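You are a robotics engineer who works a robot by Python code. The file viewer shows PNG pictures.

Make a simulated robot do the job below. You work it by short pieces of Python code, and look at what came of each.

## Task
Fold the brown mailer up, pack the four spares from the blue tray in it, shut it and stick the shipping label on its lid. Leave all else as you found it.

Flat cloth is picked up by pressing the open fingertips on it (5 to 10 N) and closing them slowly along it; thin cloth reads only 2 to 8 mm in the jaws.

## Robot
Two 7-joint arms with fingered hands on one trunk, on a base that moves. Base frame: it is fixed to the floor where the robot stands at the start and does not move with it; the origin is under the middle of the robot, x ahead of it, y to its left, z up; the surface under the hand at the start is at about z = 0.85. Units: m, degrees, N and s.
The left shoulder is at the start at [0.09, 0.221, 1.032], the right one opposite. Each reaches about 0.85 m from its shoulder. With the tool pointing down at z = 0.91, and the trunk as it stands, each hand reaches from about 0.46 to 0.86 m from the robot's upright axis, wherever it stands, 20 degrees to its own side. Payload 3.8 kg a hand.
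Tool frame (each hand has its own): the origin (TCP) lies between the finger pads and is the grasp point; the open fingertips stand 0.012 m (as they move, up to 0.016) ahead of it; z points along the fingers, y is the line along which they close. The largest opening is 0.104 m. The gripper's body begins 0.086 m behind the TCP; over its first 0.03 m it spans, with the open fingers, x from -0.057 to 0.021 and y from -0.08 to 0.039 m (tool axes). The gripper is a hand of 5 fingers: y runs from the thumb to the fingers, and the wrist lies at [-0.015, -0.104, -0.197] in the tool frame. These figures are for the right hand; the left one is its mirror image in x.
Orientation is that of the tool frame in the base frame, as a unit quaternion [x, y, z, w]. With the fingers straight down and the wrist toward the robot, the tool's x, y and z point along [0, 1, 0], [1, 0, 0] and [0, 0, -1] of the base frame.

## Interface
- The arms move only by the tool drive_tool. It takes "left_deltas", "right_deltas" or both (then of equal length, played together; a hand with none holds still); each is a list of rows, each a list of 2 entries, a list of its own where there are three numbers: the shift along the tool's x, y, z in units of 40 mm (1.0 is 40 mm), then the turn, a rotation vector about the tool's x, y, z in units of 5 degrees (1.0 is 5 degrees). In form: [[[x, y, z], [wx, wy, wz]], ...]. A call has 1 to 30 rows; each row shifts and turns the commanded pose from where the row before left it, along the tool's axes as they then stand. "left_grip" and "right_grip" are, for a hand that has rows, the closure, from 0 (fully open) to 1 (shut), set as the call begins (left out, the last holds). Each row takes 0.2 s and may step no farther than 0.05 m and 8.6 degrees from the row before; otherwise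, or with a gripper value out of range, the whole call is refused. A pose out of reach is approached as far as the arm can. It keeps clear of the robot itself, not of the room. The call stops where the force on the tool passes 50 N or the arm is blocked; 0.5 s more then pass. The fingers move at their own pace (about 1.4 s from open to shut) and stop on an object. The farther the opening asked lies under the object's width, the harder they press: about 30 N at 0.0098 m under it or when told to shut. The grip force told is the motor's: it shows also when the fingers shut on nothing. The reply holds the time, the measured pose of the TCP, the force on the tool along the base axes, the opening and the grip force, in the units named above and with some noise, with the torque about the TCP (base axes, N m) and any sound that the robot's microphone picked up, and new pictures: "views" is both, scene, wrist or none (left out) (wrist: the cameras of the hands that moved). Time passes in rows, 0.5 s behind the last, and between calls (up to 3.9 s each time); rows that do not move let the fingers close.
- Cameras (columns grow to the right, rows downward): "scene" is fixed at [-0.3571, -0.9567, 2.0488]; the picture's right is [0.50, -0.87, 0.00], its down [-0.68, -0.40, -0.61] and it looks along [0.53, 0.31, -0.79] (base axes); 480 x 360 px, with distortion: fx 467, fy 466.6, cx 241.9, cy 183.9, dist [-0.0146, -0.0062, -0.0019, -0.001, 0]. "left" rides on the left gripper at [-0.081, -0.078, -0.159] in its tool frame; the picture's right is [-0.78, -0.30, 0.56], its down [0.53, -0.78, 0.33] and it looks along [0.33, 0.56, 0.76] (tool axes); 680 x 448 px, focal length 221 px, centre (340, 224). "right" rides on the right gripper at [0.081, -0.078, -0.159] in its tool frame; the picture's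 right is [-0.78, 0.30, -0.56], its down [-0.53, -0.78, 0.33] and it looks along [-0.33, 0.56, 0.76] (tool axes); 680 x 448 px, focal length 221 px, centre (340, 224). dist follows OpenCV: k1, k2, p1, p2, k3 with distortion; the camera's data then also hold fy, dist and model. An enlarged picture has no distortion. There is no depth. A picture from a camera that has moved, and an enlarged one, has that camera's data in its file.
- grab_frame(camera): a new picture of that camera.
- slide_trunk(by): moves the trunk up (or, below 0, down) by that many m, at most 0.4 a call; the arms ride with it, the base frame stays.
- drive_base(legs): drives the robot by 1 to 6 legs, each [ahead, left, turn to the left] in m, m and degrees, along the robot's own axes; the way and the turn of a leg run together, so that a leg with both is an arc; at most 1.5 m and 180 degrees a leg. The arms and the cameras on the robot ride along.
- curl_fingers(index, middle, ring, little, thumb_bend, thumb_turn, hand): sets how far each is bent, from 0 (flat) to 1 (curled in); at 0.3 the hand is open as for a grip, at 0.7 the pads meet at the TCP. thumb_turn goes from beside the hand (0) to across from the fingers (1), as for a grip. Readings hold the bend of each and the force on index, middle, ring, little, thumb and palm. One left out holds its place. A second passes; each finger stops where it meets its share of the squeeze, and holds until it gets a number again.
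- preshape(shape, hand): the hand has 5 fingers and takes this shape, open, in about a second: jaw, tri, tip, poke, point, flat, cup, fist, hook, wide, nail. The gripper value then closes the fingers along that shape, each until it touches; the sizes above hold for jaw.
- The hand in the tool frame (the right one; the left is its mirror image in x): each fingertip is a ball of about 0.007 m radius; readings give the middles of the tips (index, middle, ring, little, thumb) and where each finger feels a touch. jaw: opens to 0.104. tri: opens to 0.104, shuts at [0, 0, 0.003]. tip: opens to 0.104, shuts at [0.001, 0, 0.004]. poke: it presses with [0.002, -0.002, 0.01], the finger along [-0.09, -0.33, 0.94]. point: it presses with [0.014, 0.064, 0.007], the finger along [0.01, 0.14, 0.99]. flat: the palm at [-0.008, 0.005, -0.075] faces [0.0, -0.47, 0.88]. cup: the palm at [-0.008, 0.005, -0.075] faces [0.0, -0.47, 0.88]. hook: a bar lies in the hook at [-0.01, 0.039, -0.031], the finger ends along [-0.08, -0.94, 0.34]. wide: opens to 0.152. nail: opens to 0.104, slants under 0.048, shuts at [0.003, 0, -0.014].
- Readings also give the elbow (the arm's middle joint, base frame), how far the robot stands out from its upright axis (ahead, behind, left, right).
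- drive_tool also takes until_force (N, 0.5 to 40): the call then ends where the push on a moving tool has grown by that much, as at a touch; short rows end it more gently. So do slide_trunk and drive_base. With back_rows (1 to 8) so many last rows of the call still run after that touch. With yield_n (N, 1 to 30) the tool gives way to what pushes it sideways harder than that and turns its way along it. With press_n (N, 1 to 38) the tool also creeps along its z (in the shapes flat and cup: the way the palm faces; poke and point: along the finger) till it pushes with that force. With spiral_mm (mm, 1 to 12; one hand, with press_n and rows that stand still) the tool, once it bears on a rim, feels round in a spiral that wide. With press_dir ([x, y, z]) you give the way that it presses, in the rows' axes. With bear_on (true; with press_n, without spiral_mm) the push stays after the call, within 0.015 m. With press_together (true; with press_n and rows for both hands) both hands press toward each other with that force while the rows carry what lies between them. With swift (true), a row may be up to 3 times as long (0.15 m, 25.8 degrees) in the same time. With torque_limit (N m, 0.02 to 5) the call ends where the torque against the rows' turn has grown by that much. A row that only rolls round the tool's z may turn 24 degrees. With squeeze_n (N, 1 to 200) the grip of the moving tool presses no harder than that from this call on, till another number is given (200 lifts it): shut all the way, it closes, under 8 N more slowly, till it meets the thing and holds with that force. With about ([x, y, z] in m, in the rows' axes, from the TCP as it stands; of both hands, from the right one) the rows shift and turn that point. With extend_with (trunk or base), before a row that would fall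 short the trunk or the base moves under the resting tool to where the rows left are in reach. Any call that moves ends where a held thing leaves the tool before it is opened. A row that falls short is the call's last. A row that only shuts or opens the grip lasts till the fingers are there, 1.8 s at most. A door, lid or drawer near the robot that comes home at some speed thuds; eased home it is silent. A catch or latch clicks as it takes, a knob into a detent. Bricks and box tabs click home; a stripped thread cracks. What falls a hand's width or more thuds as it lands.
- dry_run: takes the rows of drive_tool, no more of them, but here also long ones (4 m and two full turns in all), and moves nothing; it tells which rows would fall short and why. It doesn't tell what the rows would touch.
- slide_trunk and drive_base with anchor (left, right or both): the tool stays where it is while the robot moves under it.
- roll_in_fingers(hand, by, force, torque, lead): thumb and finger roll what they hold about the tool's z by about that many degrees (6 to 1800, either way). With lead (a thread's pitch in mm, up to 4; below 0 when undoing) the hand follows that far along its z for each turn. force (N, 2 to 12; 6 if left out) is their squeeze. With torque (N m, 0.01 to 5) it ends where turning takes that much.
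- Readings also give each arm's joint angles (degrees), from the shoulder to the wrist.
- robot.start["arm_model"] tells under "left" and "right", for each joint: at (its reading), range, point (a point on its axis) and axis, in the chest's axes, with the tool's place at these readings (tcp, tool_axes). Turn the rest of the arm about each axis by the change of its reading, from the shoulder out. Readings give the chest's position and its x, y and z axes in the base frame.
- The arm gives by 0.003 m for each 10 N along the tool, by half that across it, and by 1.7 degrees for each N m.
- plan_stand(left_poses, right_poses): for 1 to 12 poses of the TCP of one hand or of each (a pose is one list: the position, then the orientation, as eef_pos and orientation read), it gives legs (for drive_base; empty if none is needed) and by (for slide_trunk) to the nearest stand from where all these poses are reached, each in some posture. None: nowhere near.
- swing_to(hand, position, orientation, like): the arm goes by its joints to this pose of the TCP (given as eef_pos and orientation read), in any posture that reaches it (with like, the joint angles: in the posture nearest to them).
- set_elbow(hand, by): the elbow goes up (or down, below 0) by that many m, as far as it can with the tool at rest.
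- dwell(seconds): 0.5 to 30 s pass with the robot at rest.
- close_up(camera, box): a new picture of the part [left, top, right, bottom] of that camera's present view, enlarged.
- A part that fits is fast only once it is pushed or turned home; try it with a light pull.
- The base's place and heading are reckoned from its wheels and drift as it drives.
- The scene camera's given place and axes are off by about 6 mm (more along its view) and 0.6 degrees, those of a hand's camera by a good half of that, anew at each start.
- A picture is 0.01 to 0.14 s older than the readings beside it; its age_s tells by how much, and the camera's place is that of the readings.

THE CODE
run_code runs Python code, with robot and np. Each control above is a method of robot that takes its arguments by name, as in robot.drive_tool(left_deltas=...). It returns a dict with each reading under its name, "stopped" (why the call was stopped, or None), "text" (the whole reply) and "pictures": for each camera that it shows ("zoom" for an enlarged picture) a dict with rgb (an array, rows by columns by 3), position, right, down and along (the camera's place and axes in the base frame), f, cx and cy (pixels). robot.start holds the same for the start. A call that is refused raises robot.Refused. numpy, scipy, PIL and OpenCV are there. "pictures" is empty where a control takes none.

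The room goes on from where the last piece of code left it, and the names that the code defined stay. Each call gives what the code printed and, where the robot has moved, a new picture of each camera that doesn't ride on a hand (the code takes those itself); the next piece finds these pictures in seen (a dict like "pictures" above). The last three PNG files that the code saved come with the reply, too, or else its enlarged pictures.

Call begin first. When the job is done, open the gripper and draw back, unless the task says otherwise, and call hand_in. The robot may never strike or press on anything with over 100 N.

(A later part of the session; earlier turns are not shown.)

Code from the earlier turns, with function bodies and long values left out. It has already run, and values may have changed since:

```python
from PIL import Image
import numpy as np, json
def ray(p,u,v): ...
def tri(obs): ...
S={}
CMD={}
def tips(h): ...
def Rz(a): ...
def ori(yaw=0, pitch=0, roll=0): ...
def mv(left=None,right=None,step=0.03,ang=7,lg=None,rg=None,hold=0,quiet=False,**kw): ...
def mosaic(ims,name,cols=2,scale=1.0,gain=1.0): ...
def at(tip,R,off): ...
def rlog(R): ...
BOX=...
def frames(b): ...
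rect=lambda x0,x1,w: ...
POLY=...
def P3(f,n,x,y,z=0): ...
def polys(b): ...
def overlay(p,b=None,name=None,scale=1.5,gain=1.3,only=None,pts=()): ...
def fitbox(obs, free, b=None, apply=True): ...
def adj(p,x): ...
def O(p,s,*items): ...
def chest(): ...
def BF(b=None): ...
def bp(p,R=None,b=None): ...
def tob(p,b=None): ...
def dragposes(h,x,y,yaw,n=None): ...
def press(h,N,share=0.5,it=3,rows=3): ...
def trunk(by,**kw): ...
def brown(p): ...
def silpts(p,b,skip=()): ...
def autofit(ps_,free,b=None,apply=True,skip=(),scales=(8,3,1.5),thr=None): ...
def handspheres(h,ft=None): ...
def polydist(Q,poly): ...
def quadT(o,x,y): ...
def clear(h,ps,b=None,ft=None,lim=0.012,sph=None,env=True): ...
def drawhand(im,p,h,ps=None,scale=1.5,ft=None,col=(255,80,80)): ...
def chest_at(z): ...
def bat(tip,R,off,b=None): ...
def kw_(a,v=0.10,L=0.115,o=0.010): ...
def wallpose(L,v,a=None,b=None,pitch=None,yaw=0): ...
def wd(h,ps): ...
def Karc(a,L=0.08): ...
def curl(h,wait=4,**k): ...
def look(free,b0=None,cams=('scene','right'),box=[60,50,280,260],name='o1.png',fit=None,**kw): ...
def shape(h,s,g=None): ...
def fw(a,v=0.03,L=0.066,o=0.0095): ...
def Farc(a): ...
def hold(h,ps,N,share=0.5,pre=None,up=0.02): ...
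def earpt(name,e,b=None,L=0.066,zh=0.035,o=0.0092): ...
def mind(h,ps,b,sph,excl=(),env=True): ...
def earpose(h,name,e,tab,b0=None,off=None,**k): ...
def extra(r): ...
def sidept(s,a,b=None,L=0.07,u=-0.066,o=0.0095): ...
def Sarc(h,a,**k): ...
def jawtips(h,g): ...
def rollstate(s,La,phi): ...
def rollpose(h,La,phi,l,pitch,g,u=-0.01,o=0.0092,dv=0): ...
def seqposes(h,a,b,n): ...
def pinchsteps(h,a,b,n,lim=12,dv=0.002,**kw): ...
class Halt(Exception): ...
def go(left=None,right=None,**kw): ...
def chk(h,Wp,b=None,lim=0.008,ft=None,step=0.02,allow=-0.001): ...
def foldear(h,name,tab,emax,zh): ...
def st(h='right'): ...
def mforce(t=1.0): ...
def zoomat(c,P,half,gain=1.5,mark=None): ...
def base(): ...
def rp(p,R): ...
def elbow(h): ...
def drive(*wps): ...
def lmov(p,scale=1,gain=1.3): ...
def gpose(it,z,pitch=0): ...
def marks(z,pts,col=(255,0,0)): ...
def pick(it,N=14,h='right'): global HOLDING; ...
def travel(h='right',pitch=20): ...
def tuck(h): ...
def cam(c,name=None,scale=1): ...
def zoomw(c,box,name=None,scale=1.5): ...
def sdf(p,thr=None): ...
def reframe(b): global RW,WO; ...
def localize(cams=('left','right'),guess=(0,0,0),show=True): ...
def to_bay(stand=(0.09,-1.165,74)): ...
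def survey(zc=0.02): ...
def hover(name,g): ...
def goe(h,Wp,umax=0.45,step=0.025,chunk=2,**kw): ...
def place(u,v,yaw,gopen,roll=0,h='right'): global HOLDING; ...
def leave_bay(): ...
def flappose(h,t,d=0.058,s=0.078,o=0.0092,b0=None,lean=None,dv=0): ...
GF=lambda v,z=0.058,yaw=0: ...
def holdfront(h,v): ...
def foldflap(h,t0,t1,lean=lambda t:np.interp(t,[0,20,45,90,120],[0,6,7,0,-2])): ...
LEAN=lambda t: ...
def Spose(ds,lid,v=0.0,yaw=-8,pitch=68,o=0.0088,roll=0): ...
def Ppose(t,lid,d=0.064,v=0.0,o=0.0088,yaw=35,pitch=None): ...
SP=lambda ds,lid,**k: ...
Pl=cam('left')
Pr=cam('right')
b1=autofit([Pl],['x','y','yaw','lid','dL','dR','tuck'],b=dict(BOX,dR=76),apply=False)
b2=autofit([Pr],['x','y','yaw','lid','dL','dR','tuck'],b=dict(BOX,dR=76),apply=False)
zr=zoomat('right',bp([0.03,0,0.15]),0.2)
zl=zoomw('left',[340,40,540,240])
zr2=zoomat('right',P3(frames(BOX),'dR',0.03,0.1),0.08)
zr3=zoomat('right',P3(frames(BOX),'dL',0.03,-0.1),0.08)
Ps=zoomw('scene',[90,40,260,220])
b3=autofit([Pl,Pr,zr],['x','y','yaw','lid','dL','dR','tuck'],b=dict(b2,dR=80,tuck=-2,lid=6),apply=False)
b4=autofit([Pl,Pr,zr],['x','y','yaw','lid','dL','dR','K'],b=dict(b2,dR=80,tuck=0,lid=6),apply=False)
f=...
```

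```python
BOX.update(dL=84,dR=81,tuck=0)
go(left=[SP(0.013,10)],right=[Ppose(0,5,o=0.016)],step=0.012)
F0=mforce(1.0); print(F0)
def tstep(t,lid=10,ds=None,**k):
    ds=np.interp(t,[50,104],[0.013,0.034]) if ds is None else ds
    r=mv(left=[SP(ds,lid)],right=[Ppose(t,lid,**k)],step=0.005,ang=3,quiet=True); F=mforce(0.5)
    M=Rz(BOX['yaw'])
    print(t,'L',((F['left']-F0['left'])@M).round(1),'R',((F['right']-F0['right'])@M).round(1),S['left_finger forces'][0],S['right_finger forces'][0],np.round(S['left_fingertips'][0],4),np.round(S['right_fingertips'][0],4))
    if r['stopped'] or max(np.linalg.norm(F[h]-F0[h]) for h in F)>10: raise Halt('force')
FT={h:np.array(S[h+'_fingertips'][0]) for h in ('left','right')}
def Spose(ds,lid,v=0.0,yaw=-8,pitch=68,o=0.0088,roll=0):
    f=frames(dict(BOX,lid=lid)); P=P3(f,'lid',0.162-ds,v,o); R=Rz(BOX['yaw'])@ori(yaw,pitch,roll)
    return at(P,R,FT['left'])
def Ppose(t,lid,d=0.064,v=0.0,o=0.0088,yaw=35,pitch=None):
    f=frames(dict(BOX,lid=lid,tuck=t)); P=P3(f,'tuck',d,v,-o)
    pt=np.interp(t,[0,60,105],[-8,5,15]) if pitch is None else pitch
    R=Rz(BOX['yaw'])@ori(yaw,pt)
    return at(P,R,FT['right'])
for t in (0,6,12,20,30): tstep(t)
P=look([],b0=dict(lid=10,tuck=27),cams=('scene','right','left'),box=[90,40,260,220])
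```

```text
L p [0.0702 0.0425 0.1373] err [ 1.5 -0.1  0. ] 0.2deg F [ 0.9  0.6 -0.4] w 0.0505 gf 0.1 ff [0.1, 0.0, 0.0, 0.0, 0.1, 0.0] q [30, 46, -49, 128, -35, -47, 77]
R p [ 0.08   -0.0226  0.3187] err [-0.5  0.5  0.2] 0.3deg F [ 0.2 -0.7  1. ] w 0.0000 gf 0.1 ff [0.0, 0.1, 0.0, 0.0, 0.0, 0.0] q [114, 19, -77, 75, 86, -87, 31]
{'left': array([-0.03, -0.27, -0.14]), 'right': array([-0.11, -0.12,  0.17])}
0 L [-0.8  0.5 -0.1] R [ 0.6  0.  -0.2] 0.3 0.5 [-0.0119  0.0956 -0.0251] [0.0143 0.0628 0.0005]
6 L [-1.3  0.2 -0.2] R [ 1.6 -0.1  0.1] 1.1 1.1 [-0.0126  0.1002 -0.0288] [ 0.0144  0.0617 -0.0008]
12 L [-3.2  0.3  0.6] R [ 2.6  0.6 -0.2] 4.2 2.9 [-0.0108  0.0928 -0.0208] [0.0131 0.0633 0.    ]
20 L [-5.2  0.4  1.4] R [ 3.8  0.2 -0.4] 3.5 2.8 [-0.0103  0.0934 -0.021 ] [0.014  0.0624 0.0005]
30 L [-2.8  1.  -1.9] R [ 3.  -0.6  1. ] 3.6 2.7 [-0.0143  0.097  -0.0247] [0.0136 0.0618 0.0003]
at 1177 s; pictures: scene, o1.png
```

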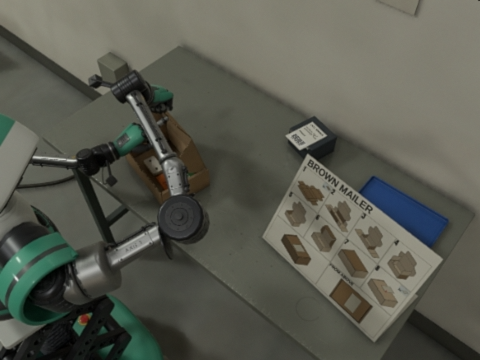

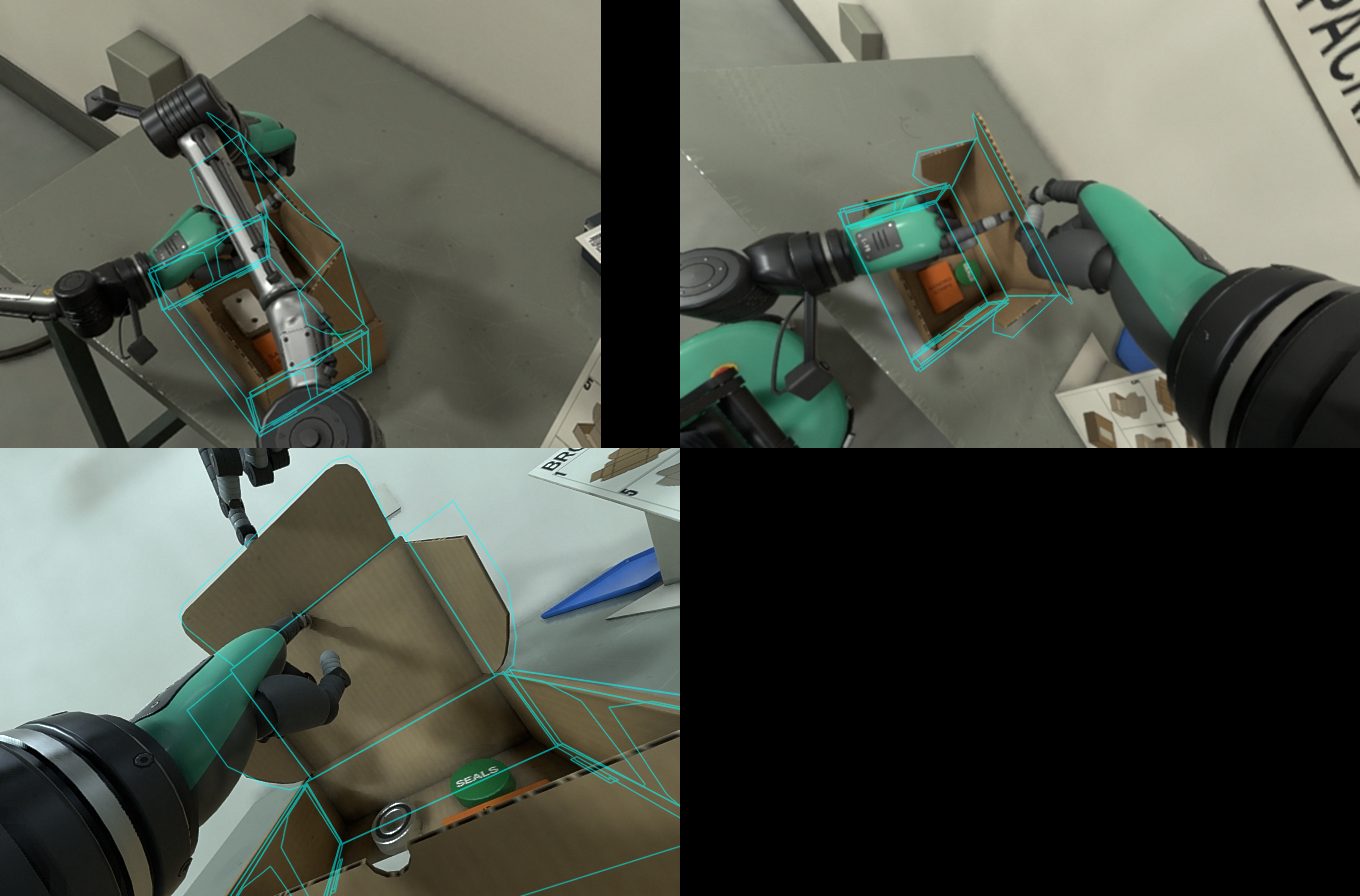

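```python
P=[zoomw('scene',[90,40,260,220]),cam('right'),cam('left')]
b=autofit(P,['x','y','yaw','lid','tuck','K'],b=dict(BOX,x=0.063,y=0.03,lid=20,tuck=18),apply=False)
f=frames(b); T=np.linalg.inv(f['lid']); print('S in lid',T[:3]@np.r_[tips('left')[0],1]); print('P in tuck',np.linalg.inv(f['tuck'])[:3]@np.r_[tips('right')[0],1])
mosaic([overlay(p,b,scale=448/p['rgb'].shape[0]) for p in P],'o1.png',cols=2)
```

```text
{'x': 0.0673, 'y': 0.0309, 'yaw': -12.7, 'lid': 14.7, 'tuck': 15.1, 'K': 90.4} inl 0.45 749
S in lid [ 0.1564 -0.0054  0.0107]
P in tuck [ 0.069  -0.0032 -0.0025]
at 1177 s; pictures: o1.png
```

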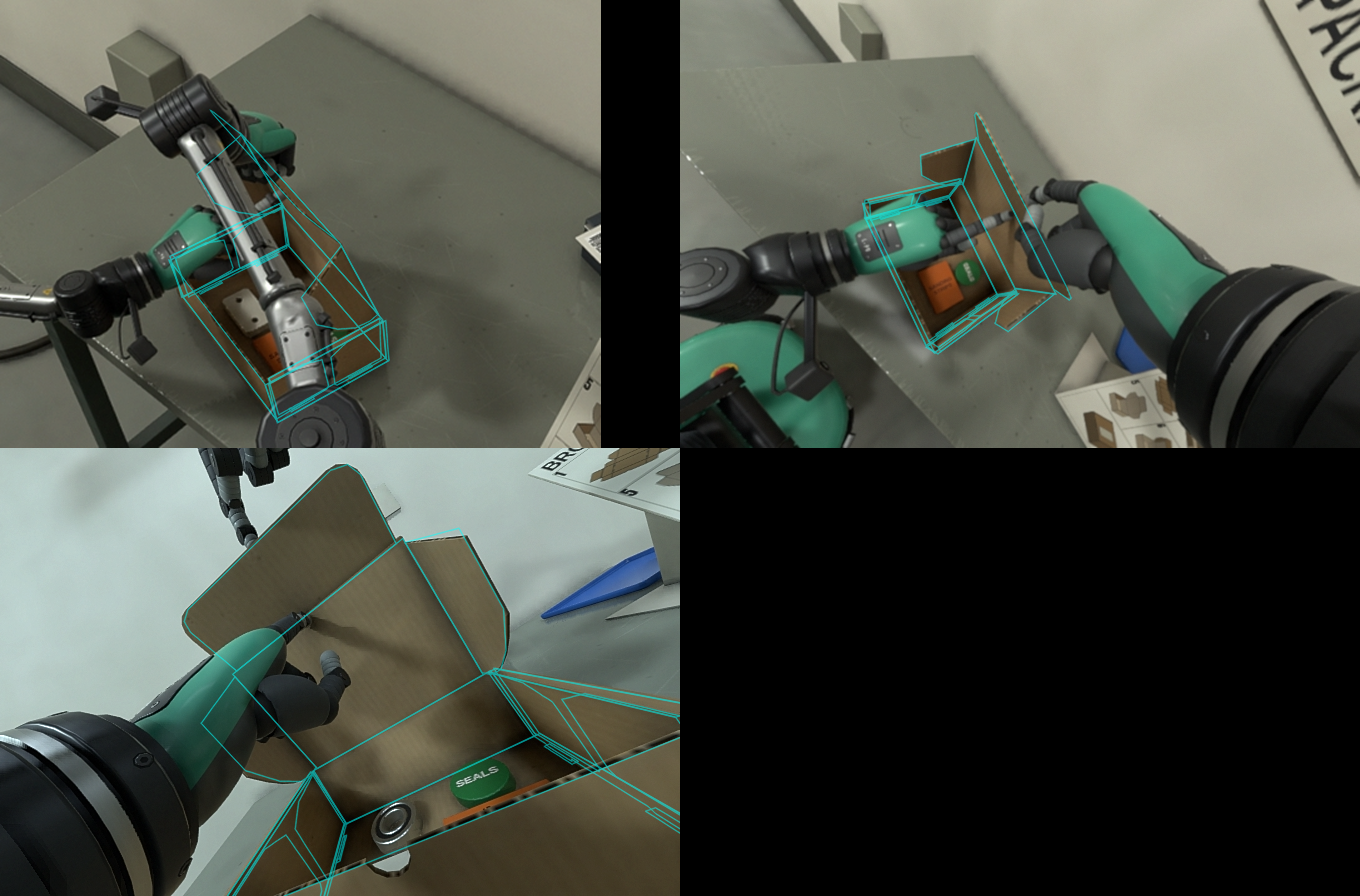

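```python
BOX.update(b)
DS=lambda t:np.interp(t,[20,50,104],[0.010,0.014,0.044])
for t in (25,45,60,80,95,104):
    bb=dict(BOX,lid=15,tuck=t)
    print(t,'S %.3f'%wd('left',SP(DS(t),15)),clear('left',SP(DS(t),15),bb),'| P %.3f'%wd('right',Ppose(t,15)),clear('right',Ppose(t,15),bb))
for t,o,d in ((24,0.005,0.067),(34,0.007,0.065),(46,0.008,0.064),(58,0.0088,0.064)): tstep(t,15,DS(t),o=o,d=d)
def tfit(b0,free=['x','y','yaw','lid','tuck'],box=[90,40,260,220]):
    global P
    P=[zoomw('scene',box),cam('right'),cam('left')]
    b=autofit(P,free,b=dict(BOX,**b0),apply=False)
    f=frames(b); print('S in lid',np.linalg.inv(f['lid'])[:3]@np.r_[tips('left')[0],1],'P in tuck',np.linalg.inv(f['tuck'])[:3]@np.r_[tips('right')[0],1])
    mosaic([overlay(p,b,scale=448/p['rgb'].shape[0]) for p in P],'o1.png',cols=2); return b
b=tfit(dict(tuck=54))
```

```text
25 S 0.331 lid:indexTip -1, tuck:indexTip 4 | P 0.451 tuck:indexTip -1
45 S 0.333 lid:indexTip -1, tuck:indexTip 6 | P 0.414 tuck:indexTip -1
60 S 0.337 lid:indexTip -1, tuck:indexTip 11 | P 0.389 tuck:indexTip -1
80 S 0.345 lid:indexTip -1 | P 0.361 tuck:indexTip -0
95 S 0.351 lid:indexTip -1 | P 0.347 tuck:indexTip -0
104 S 0.354 lid:indexTip -1, tuck:index0 11 | P 0.341 tuck:indexTip -0
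24 L [-2.7  0.3 -2. ] R [2.9 0.6 1.7] 10.0 3.2 [-0.0128  0.097  -0.0264] [0.0135 0.0614 0.0003]
34 L [-2.4  0.7 -1.6] R [1.9 0.3 2.1] 5.0 3.4 [-0.0104  0.098  -0.0258] [ 0.0138  0.0619 -0.0001]
46 L [-1.9  0.8 -0.5] R [2.5 0.5 2.3] 4.2 3.7 [-0.016   0.0954 -0.0248] [0.0144 0.0619 0.0002]
58 L [-1.7 -0.5 -0.9] R [ 1.9 -0.3  3.2] 2.3 3.7 [-0.0066  0.0916 -0.0182] [ 0.0142  0.0638 -0.0003]
{'x': 0.0924, 'y': 0.035, 'yaw': -1.0, 'lid': 22.8, 'tuck': 36.3} inl 0.48 741
S in lid [ 0.1465 -0.0095  0.0128] P in tuck [ 0.0719  0.0015 -0.0007]
at 1184 s; pictures: scene, o1.png
```

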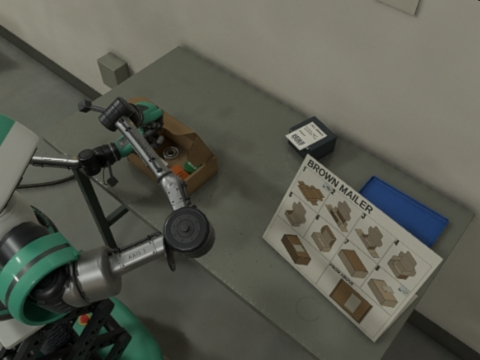

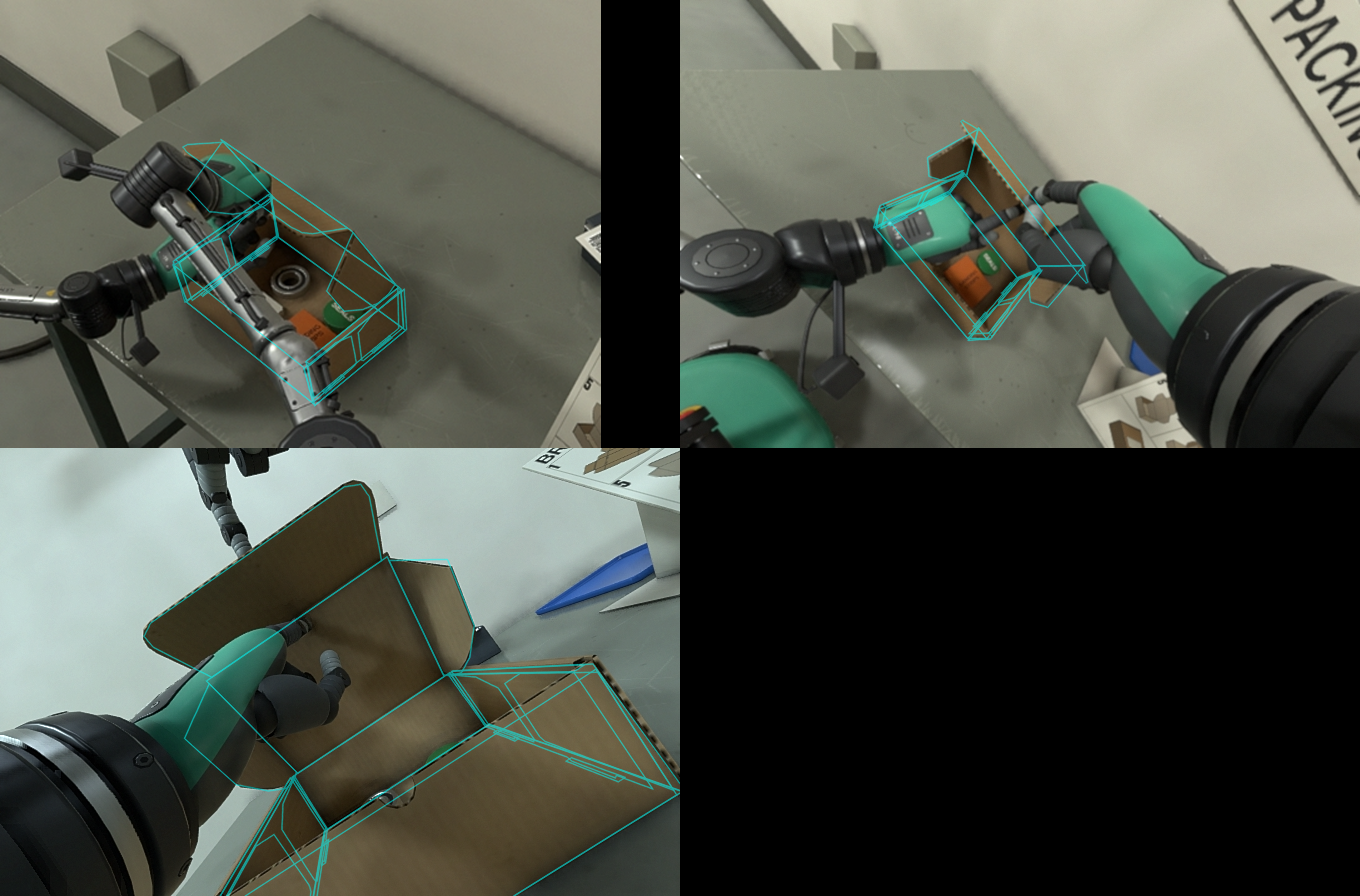

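```python
for i in range(4):
    F=mforce(0.5); print(F,S['left_finger forces'][0],S['left_fingertips'][0],S['left_bend'][0],S['right_finger forces'][0],S['right_fingertips'][0])
print([k for k in S if 'touch' in k or 'sound' in k]); print(S['text'][:1500])
b=tfit(dict(b),free=['x','y','yaw','lid','tuck','ty','z'])
```

```text
{'left': array([-0.45,  0.2 , -0.36]), 'right': array([ 1.57, -0.76,  2.44])} 0.0 [-0.0169, 0.0962, -0.0245] 0.0 2.7 [0.0137, 0.0624, -0.0003]
{'left': array([-0.94, -0.89, -2.13]), 'right': array([ 1.6 , -0.12,  2.52])} 3.8 [-0.0094, 0.0987, -0.0281] 0.0 3.3 [0.0147, 0.0629, -0.0009]
{'left': array([-0.35,  0.96, -3.66]), 'right': array([0.52, 0.17, 3.72])} 4.1 [-0.0178, 0.0994, -0.0285] 0.0 3.1 [0.0135, 0.0601, 0.0008]
{'left': array([-0.52, -1.54, -3.1 ]), 'right': array([0.88, 0.1 , 2.76])} 3.4 [-0.0037, 0.0994, -0.0281] 0.0 3.1 [0.0152, 0.0628, -0.0001]
['left_touch', 'right_touch']
time_s: 1186.9
left_eef_pos: [0.269, -0.214, 0.9761]
left_orientation: [0.732, 0.494, 0.263, 0.389]
left_force: [-0.3, -0.8, -3.6]
left_mean force: [-0.6, -1.51, -3.1]
left_wrist_torque: [0.19, 0.01, -0.06]
left_grip_width: 0.0545
left_grip_force: 1.5
left_shape: fingers
left_bend: [0.0, 1.0, 1.0, 1.0, 0.99, 0.87]
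left_finger forces: [3.4, 0.0, 0.1, 0.0, 0.0, 0.1]
left_fingertips: [[-0.0037, 0.0994, -0.0281], [0.009, -0.0067, -0.0571], [0.025, -0.0102, -0.063], [0.0373, -0.01, -0.067], [-0.0182, 0.0308, -0.0268]]
left_touch: [[0.0018, 0.1069, -0.0296], -, -, -, -]
left_joint angles: [29.2, 46.5, -48.8, 125.8, -37.2, -43.8, 79.4]
left_elbow: [-0.0874, 0.173, 0.9655]
right_eef_pos: [0.1874, -0.2525, 1.1117]
right_orientation: [0.577, 0.816, 0.035, 0.024]
right_force: [0.7, 1.0, 2.4]
right_mean force: [0.88, 0.05, 2.76]
right_wrist_torque: [0.06, -0.12, -0.03]
right_grip_width: 0.0
right_grip_force: 0.0
right_shape: point
right_bend: [0.28, 1.0, 1.0, 1.0, 0.97, 0.87]
right_finger forces: [3.1, 0.0, 0.0, 0.1, 0.0, 0.0]
right_fingertips: [[0.0152, 0.0628, -0.0001], [-0.0094, -0.007, -0.0569], [-0.0248, -0.0101, -0.0612], [-0.0374, -0.0097, -0.0677], [0.0176, 0.0298, -0.0269]]
right_touch: [[0.0161, 0.0611, 0.0036], -, -, -, -]
right_joint angles: [109.7, 32.4, -78.6, 112.9, 72.1, -78.6, 57.0]
right_elbow: [-0.025, -0.61, 1.2233]
trunk travel left (down, up): [-0.236, 0.22]
robot x, y, heading: [-0.2802, -0.224, -6.9]
stands out: [0.584, 0.36, 0.491, 0.415]
chest position: [-0.2745
{'x': 0.0981, 'y': 0.0399, 'yaw': 2.9, 'lid': 23.8, 'tuck': 36.9, 'ty': -0.9, 'z': 0.0041} inl 0.51 767
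S in lid [ 0.1557 -0.0105  0.0096] P in tuck [ 0.0706  0.0015 -0.0001]
at 1187 s; pictures: scene, o1.png
```

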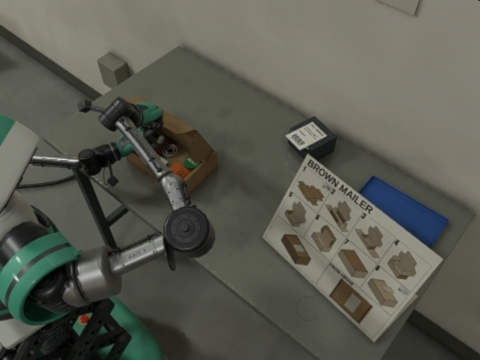

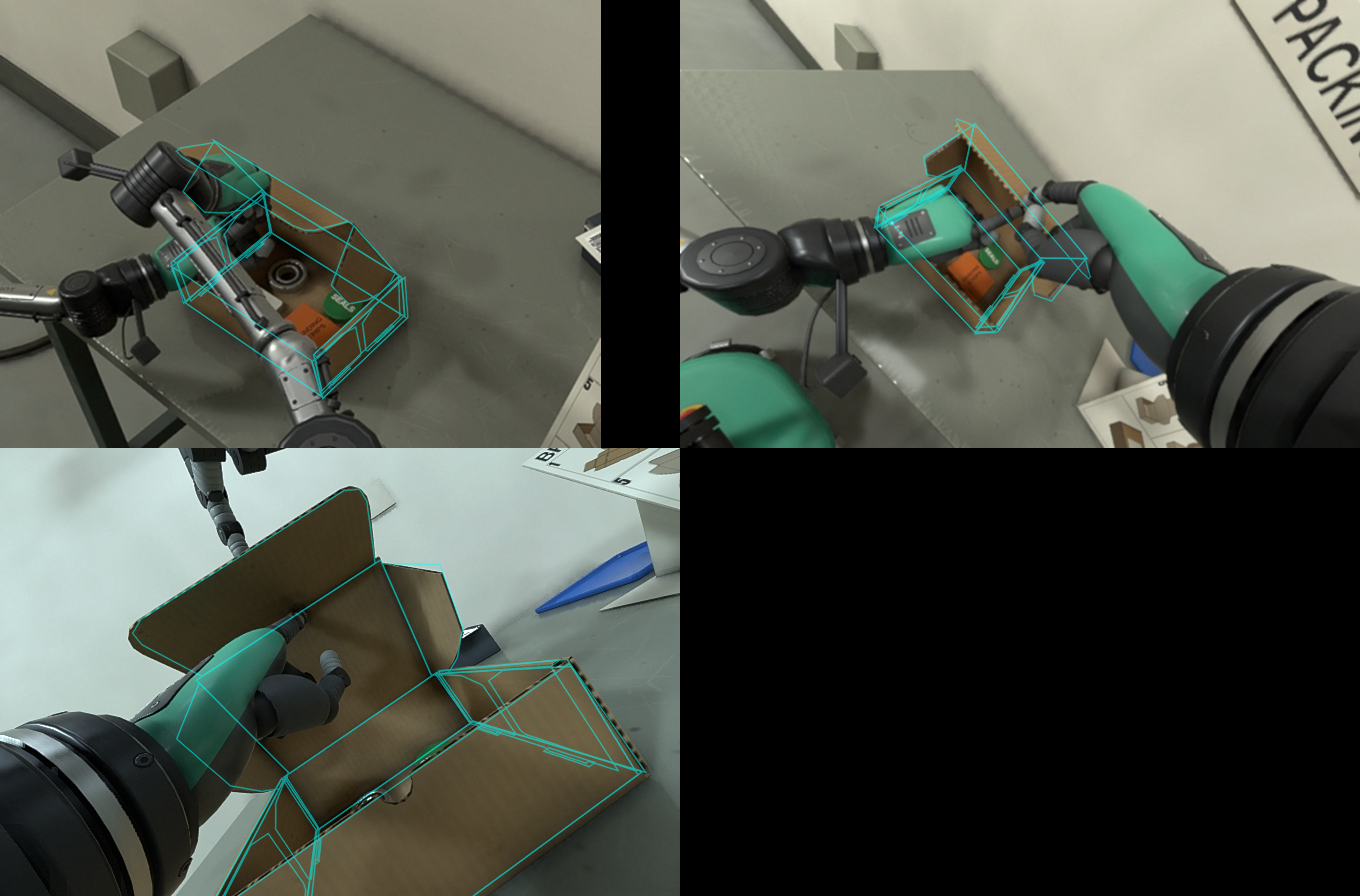

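```python
BOX.update(b); BOX.update(ty=0,z=0.0015)
WR=[Ppose(t,l,d=0.066,o=o,yaw=25) for t,l,o in ((34,19,0.009),(28,14,0.012),(22,9,0.022))]
p,R=CMD['left']
go(right=WR,left=[(p+[-0.02,0,-0.005],R)],step=0.012)
shape('left','point')
b=tfit(dict(lid=11,tuck=22))
```

```text
L p [0.054  0.0451 0.1214] err [ 0.4  0.3 -0. ] 0.2deg F [ 0.4 -0.2 -0.2] w 0.0502 gf 0.0 ff [0.1, 0.0, 0.1, 0.1, 0.0, 0.1] q [27, 48, -50, 129, -40, -46, 81]
R p [0.0896 0.0028 0.3146] err [ 0.6  2.4 -0.1] 0.6deg F [-0.3  0.9  0.5] w 0.0000 gf 0.0 ff [0.0, 0.1, 0.0, 0.1, 0.0, 0.0] q [114, 18, -77, 76, 85, -81, 29]
left point [[-0.0139, 0.063, 0.0003], [0.009, -0.0067, -0.0571], [0.025, -0.0102, -0.063], [0.0373, -0.01, -0.067], [-0.0182, 0.0308, -0.0268]]
{'x': 0.0941, 'y': 0.0357, 'yaw': 0.5, 'lid': 12.5, 'tuck': 21.7} inl 0.53 835
S in lid [ 0.1088 -0.0149  0.0705] P in tuck [ 0.0576  0.0071 -0.0394]
at 1194 s; pictures: scene, o1.png
```

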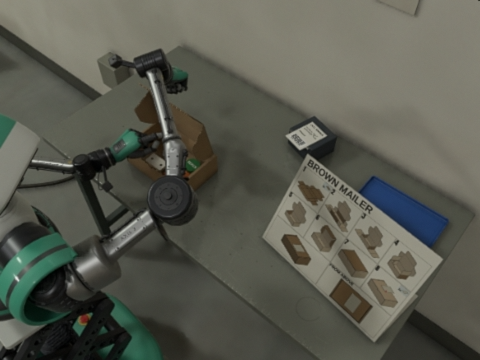

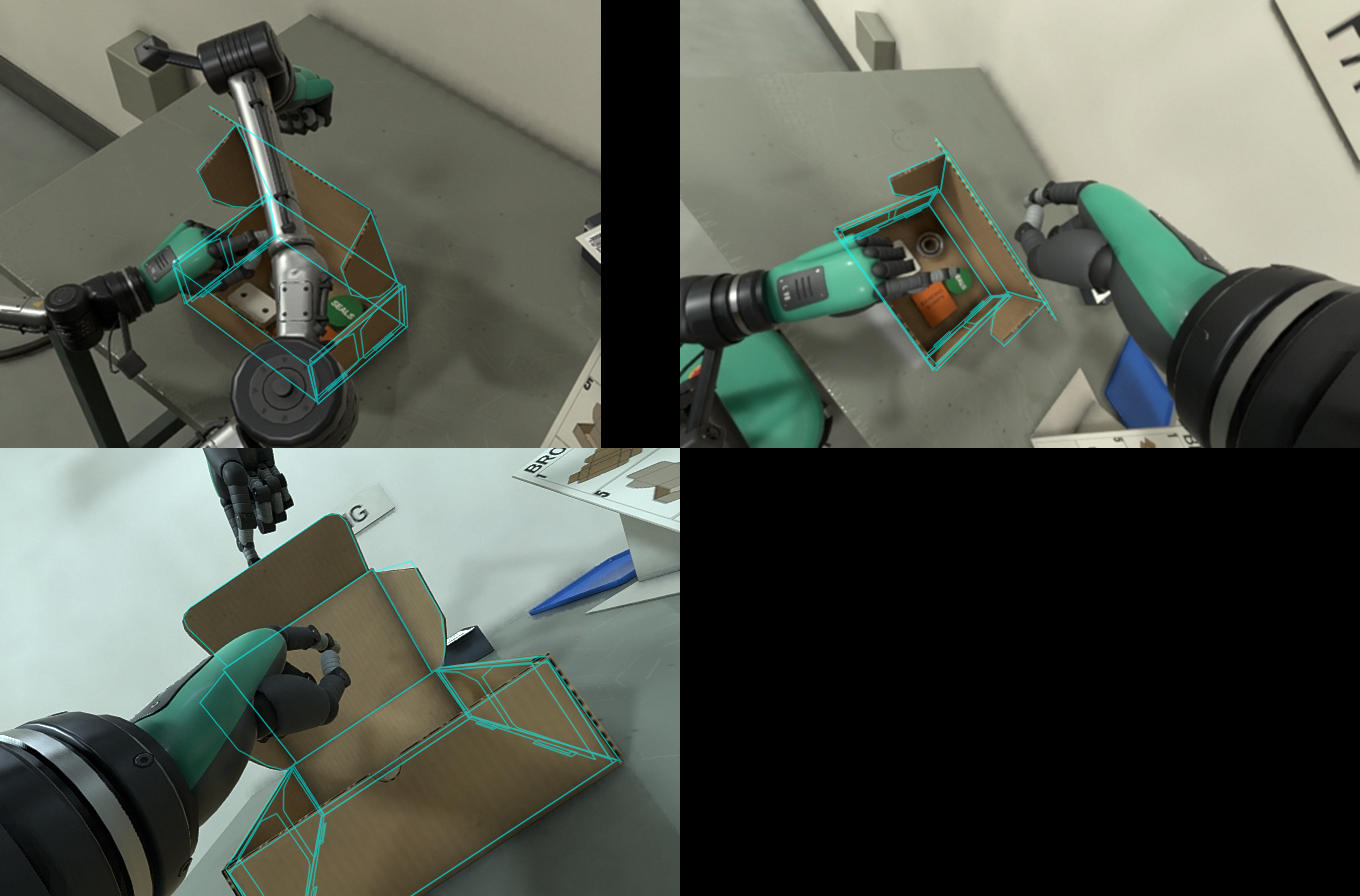

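```python
BOX.update(b)
FT={h:np.array(S[h+'_fingertips'][0]) for h in ('left','right')}
for t,ds in ((30,0.012),(50,0.014),(65,0.02),(80,0.032),(92,0.045),(104,0.055)):
    for pt in (56,66,74):
        bb=dict(BOX,lid=20,tuck=t); ps=Spose(ds,20,pitch=pt,yaw=-14)
        print(t,ds,pt,'S %.3f'%wd('left',ps),clear('left',ps,bb))
```

```text
30 0.012 56 S 0.321 lid:indexTip -0, tuck:index2 6
30 0.012 66 S 0.347 lid:indexTip -0, tuck:indexTip 6
30 0.012 74 S 0.374 lid:indexTip -0, tuck:indexTip 6
50 0.014 56 S 0.322 lid:indexTip -0, tuck:index2 3(palm 11)
50 0.014 66 S 0.348 lid:indexTip -0, tuck:index2 6
50 0.014 74 S 0.376 lid:indexTip -0, tuck:indexTip 8
65 0.02 56 S 0.326 tuck:palm -4(middle0 -2), lid:indexTip -0
65 0.02 66 S 0.353 lid:indexTip -0, tuck:index1 6
65 0.02 74 S 0.380 lid:indexTip -0, tuck:index2 10
80 0.032 56 S 0.334 tuck:palm -12(middle0 -9), lid:indexTip -0
80 0.032 66 S 0.362 lid:indexTip -0, tuck:middle0 4(palm 4)
80 0.032 74 S 0.390 lid:indexTip -0
92 0.045 56 S 0.343 tuck:palm -15(index0 -9), lid:indexTip -0
92 0.045 66 S 0.371 lid:indexTip -0, tuck:palm 1(middle0 1)
92 0.045 74 S 0.400 lid:indexTip -0, F:flange 10
104 0.055 56 S 0.350 tuck:palm -15(middle0 -9), lid:indexTip -0
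104 0.055 66 S 0.379 tuck:palm -3(index0 -3), lid:indexTip -0
104 0.055 74 S 0.408 lid:indexTip -0, F:flange 1(palm 5), tuck:index0 8(palm 9)
at 1194 s; pictures: none, as the robot has not moved
```

```python
SP=lambda ds,lid,**k: Spose(ds,lid,**dict(dict(pitch=71,yaw=-12),**k))
DS=lambda t:np.interp(t,[45,65,80,92],[0.013,0.02,0.032,0.044])
WL=[SP(0.02,19,o=0.035),SP(0.013,19)]
assert chk('left',WL,lim=0.006)
go(left=WL,step=0.015)
WR=[Ppose(22,12.5,d=0.062,o=0.018,yaw=30)]
assert chk('right',WR); go(right=WR,step=0.012)
F0=mforce(0.6)
for t in (24,36,48,60): tstep(t,19,DS(t),d=0.061,yaw=30)
b=tfit(dict(lid=19,tuck=55))
```

```text
left wrist dist 0.330..0.366
left 3 every row is in reach
L p [0.0986 0.054  0.1623] err [-1.9  0.3  0.7] 0.3deg F [-0.4 -0.3 -0.2] w 0.0960 gf 0.0 ff [0.0, 0.0, 0.1, 0.1, 0.0, 0.1] q [27, 39, -47, 119, -64, -46, 92]
right wrist dist 0.506..0.516
right 1 every row is in reach
R p [ 0.0707 -0.0065  0.3052] err [-0.7  0.6 -0.7] 0.2deg F [-0.4  0.3  0.3] w 0.0000 gf 0.2 ff [0.1, 0.0, 0.0, 0.1, 0.0, 0.0] q [112, 22, -76, 82, 86, -81, 29]
24 L [-0.8  0.4  0.1] R [0.8 0.1 1.1] 0.9 1.0 [-0.0139  0.063   0.0003] [0.0145 0.0631 0.    ]
36 L [-2.7  1.4 -0.4] R [ 1.6 -0.6  1.7] 3.4 2.7 [-0.0146  0.0619 -0.0001] [0.0145 0.0631 0.    ]
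48 L [-4.2  1.2 -1.6] R [ 2.5 -1.1  2. ] 4.6 3.4 [-0.0146  0.0619 -0.0001] [ 0.0142  0.0629 -0.0001]
60 L [-5.   0.5  0.5] R [2.1 0.2 3.1] 3.8 3.7 [-0.0149  0.0631  0.0002] [0.0149 0.0613 0.0002]
{'x': 0.098, 'y': 0.0373, 'yaw': -0.1, 'lid': 19.7, 'tuck': 51.5} inl 0.48 702
S in lid [ 0.1479 -0.0024  0.0134] P in tuck [ 0.0652 -0.0012 -0.0004]
at 1205 s; pictures: scene, o1.png
```

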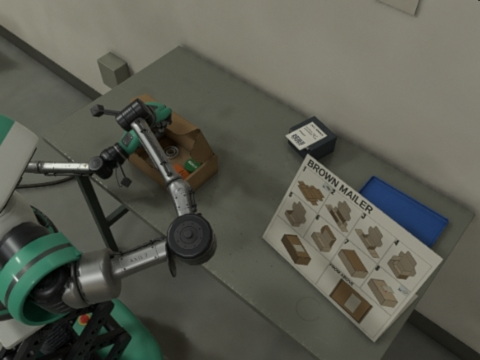

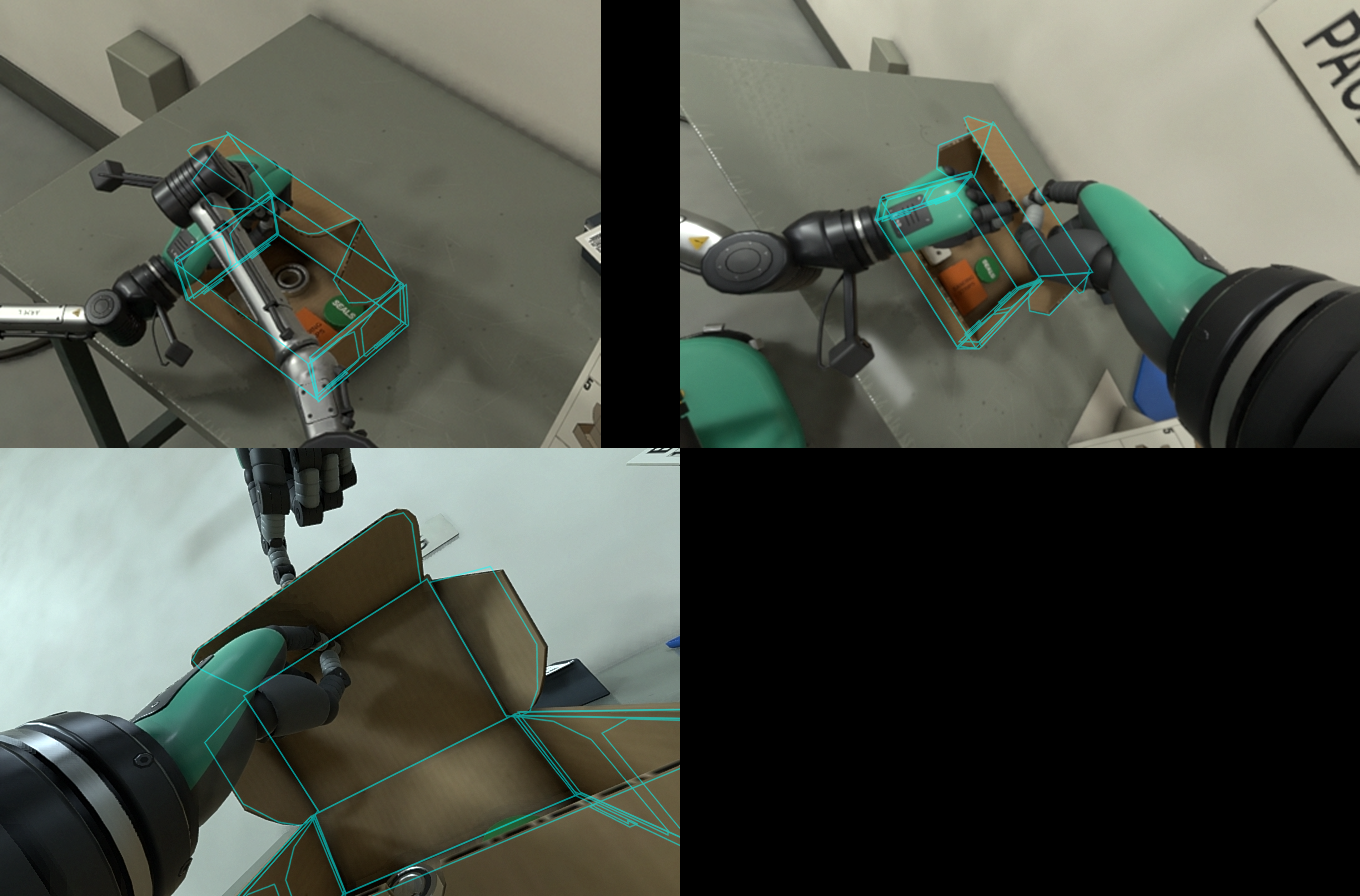

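```python
BOX.update(x=0.095,y=0.037,yaw=0.0)
for t in (70,80,90): tstep(t,19,DS(t),d=0.061,yaw=30)
b=tfit(dict(lid=19,tuck=85))
```

```text
70 L [-2.9  0.7 -0.3] R [ 0.6 -1.1  3.4] 3.1 3.2 [-0.0133  0.0606  0.0013] [ 0.0135  0.0618 -0.0009]
80 L [-2.7  0.7  0.5] R [ 0.9 -0.2  3.4] 2.5 3.5 [-0.0139  0.0618  0.0002] [0.0144 0.0626 0.0005]
90 L [-2.5  1.1  0.2] R [ 0.2 -0.5  3.5] 2.0 3.1 [-0.0139  0.0618  0.0002] [ 0.0137  0.0616 -0.0007]
{'x': 0.105, 'y': 0.0372, 'yaw': -0.3, 'lid': 21.7, 'tuck': 77.0} inl 0.52 715
S in lid [0.126  0.0002 0.0141] P in tuck [ 0.0654  0.0007 -0.0042]
at 1210 s; pictures: scene, o1.png
```

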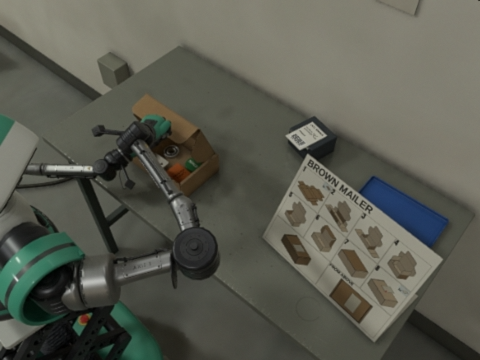

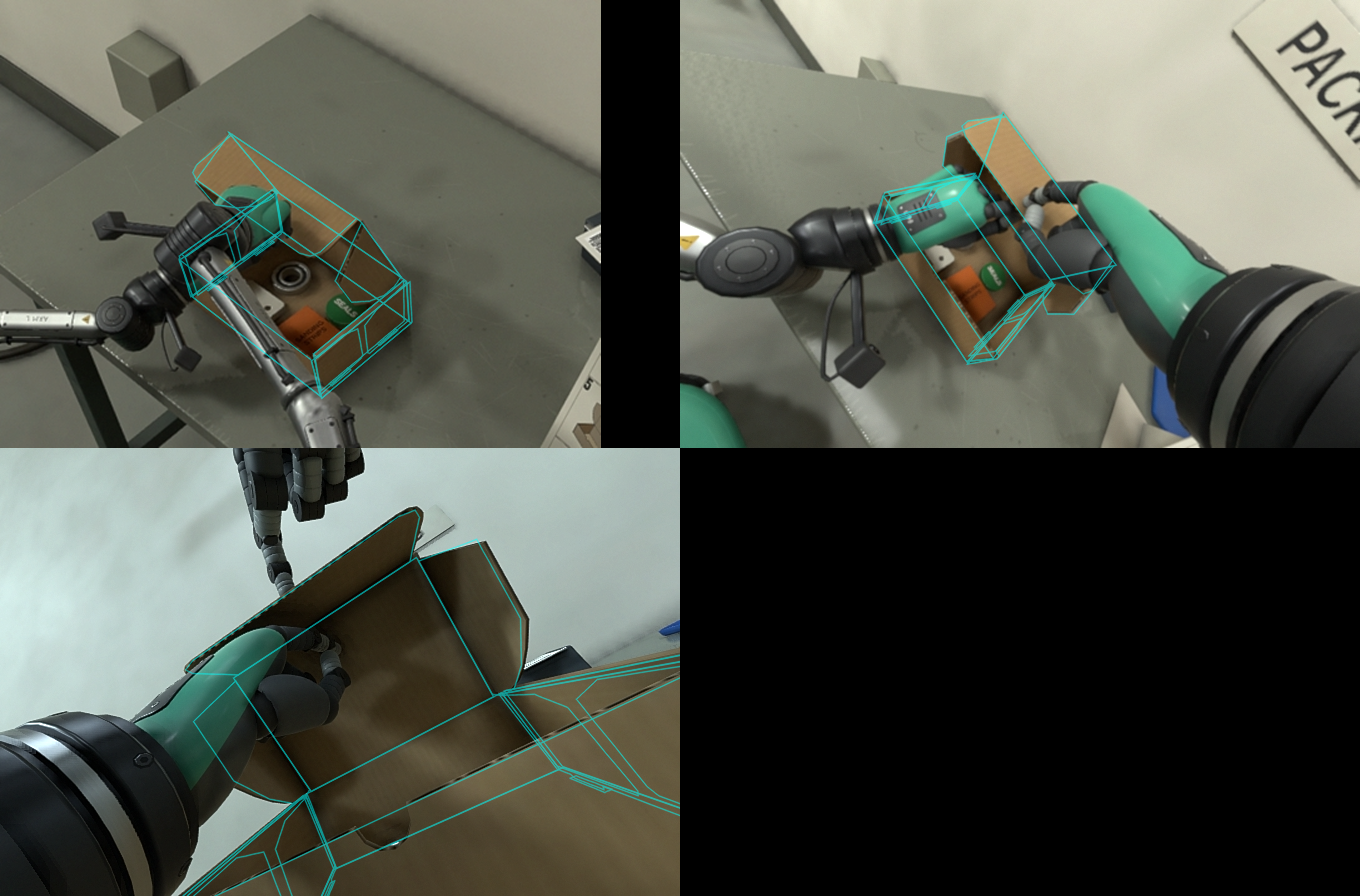

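```python
BOX.update(x=0.100,y=0.037,yaw=-0.3,lid=21.7,tuck=80)
f=frames(BOX); print(np.linalg.inv(f['lid'])[:3]@np.r_[tips('left')[0],1],np.linalg.inv(f['tuck'])[:3]@np.r_[tips('right')[0],1])
def tstep2(t,Lp,lid=21.7,**k):
    print('   clear',clear('left',Lp,dict(BOX,lid=lid,tuck=t)))
    r=mv(left=[Lp],right=[Ppose(t,lid,**k)],step=0.005,ang=3,quiet=True); F=mforce(0.5)
    M=Rz(BOX['yaw'])
    print(t,'L',((F['left']-F0['left'])@M).round(1),'R',((F['right']-F0['right'])@M).round(1),S['left_finger forces'],S['right_finger forces'][0])
    if r['stopped'] or max(np.linalg.norm(F[h]-F0[h]) for h in F)>8: raise Halt('force')
for t,ds,o,pt in ((88,0.044,0.0088,73),(94,0.05,0.012,73),(100,0.052,0.02,73),(100,0.06,0.04,70),(102,0.07,0.06,66)):
    print(t,ds,o,clear('left',SP(ds,21.7,o=o,pitch=pt),dict(BOX,tuck=t)))
tstep2(88,SP(0.044,21.7,pitch=73),d=0.061,yaw=30)
tstep2(94,SP(0.05,21.7,pitch=73,o=0.012),d=0.060,yaw=30)
b=tfit(dict(lid=22,tuck=92))
```

```text
[0.1241 0.0005 0.0094] [ 0.0601  0.001  -0.0067]
88 0.044 0.0088 lid:indexTip 1
94 0.05 0.012 lid:indexTip 4, F:palm 11
100 0.052 0.02 tuck:index0 7, F:palm 11, lid:indexTip 12
100 0.06 0.04 
102 0.07 0.06 F:thumb0 -0(little2 8)
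   clear lid:indexTip 1
88 L [-1.6 -0.   0.4] R [-0.8  0.4  2.7] [0.6, 0.0, 0.1, 0.0, 0.0, 0.0] 3.0
   clear lid:indexTip 4, F:palm 11, tuck:index0 12
94 L [0.3 0.2 0.2] R [-1.5  0.   2.4] [0.0, 0.0, 0.0, 0.0, 0.0, 0.1] 3.1
{'x': 0.105, 'y': 0.0375, 'yaw': -0.3, 'lid': 21.2, 'tuck': 87.9} inl 0.50 736
S in lid [ 0.1147 -0.0012  0.019 ] P in tuck [ 0.0676  0.0008 -0.0027]
at 1213 s; pictures: scene, o1.png
```

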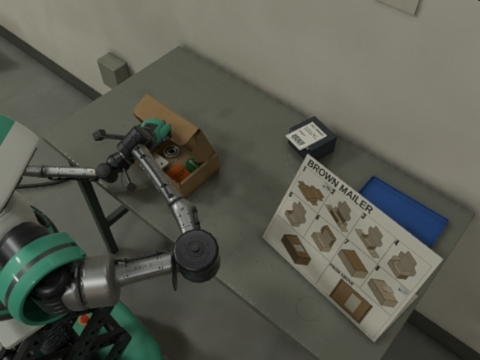

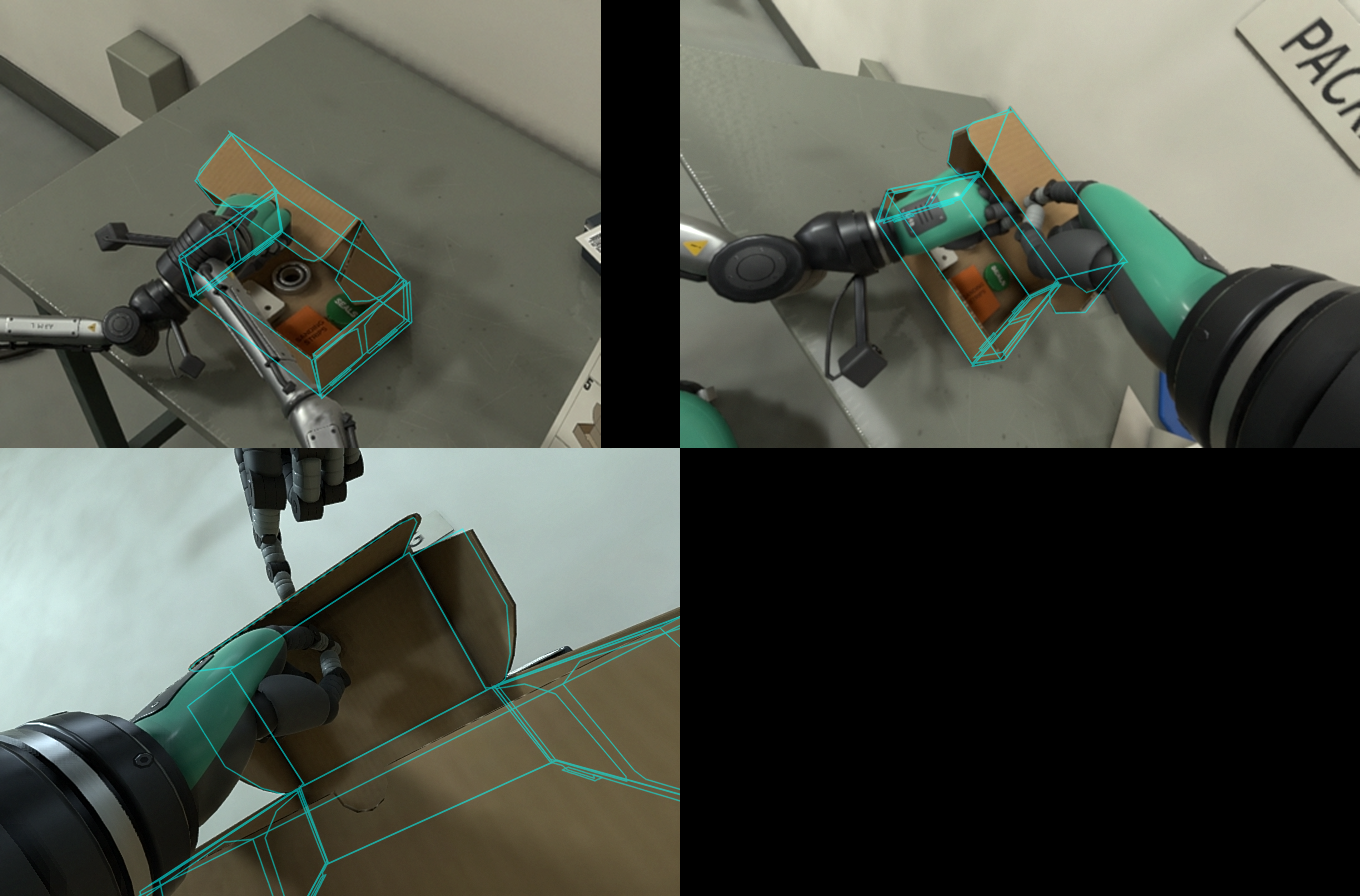

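```python
tstep2(97,SP(0.056,21.7,pitch=72,o=0.028),d=0.059,yaw=30)
tstep2(101,SP(0.060,21.7,pitch=70,o=0.040),d=0.058,yaw=30)
b=tfit(dict(lid=21,tuck=96)); Image.open('o1.png').save('o0.png')
go(right=[Ppose(t,l,d=0.060,yaw=30,o=o) for t,l,o in ((90,21,0.009),(78,19,0.009),(66,16,0.011),(58,13,0.02))],step=0.008,quiet=True)
b=tfit(dict(lid=13,tuck=64))
```

```text
clear 
97 L [0.1 0.4 0.2] R [-1.9 -0.2  1.8] [0.1, 0.0, 0.1, 0.0, 0.1, 0.0] 2.7
   clear 
101 L [-0.3  0.5  0.4] R [-1.5 -0.4  2.2] [0.0, 0.0, 0.1, 0.0, 0.0, 0.1] 2.4
{'x': 0.1053, 'y': 0.0366, 'yaw': -0.6, 'lid': 20.3, 'tuck': 95.0} inl 0.45 811
S in lid [ 0.1037 -0.0004  0.0484] P in tuck [ 0.0681  0.0019 -0.0056]
{'x': 0.1031, 'y': 0.0364, 'yaw': 0.0, 'lid': 13.2, 'tuck': 67.8} inl 0.37 864
S in lid [ 0.0974 -0.0003  0.0576] P in tuck [ 0.0586  0.0027 -0.0301]
at 1219 s; pictures: scene, o0.png, o1.png
```

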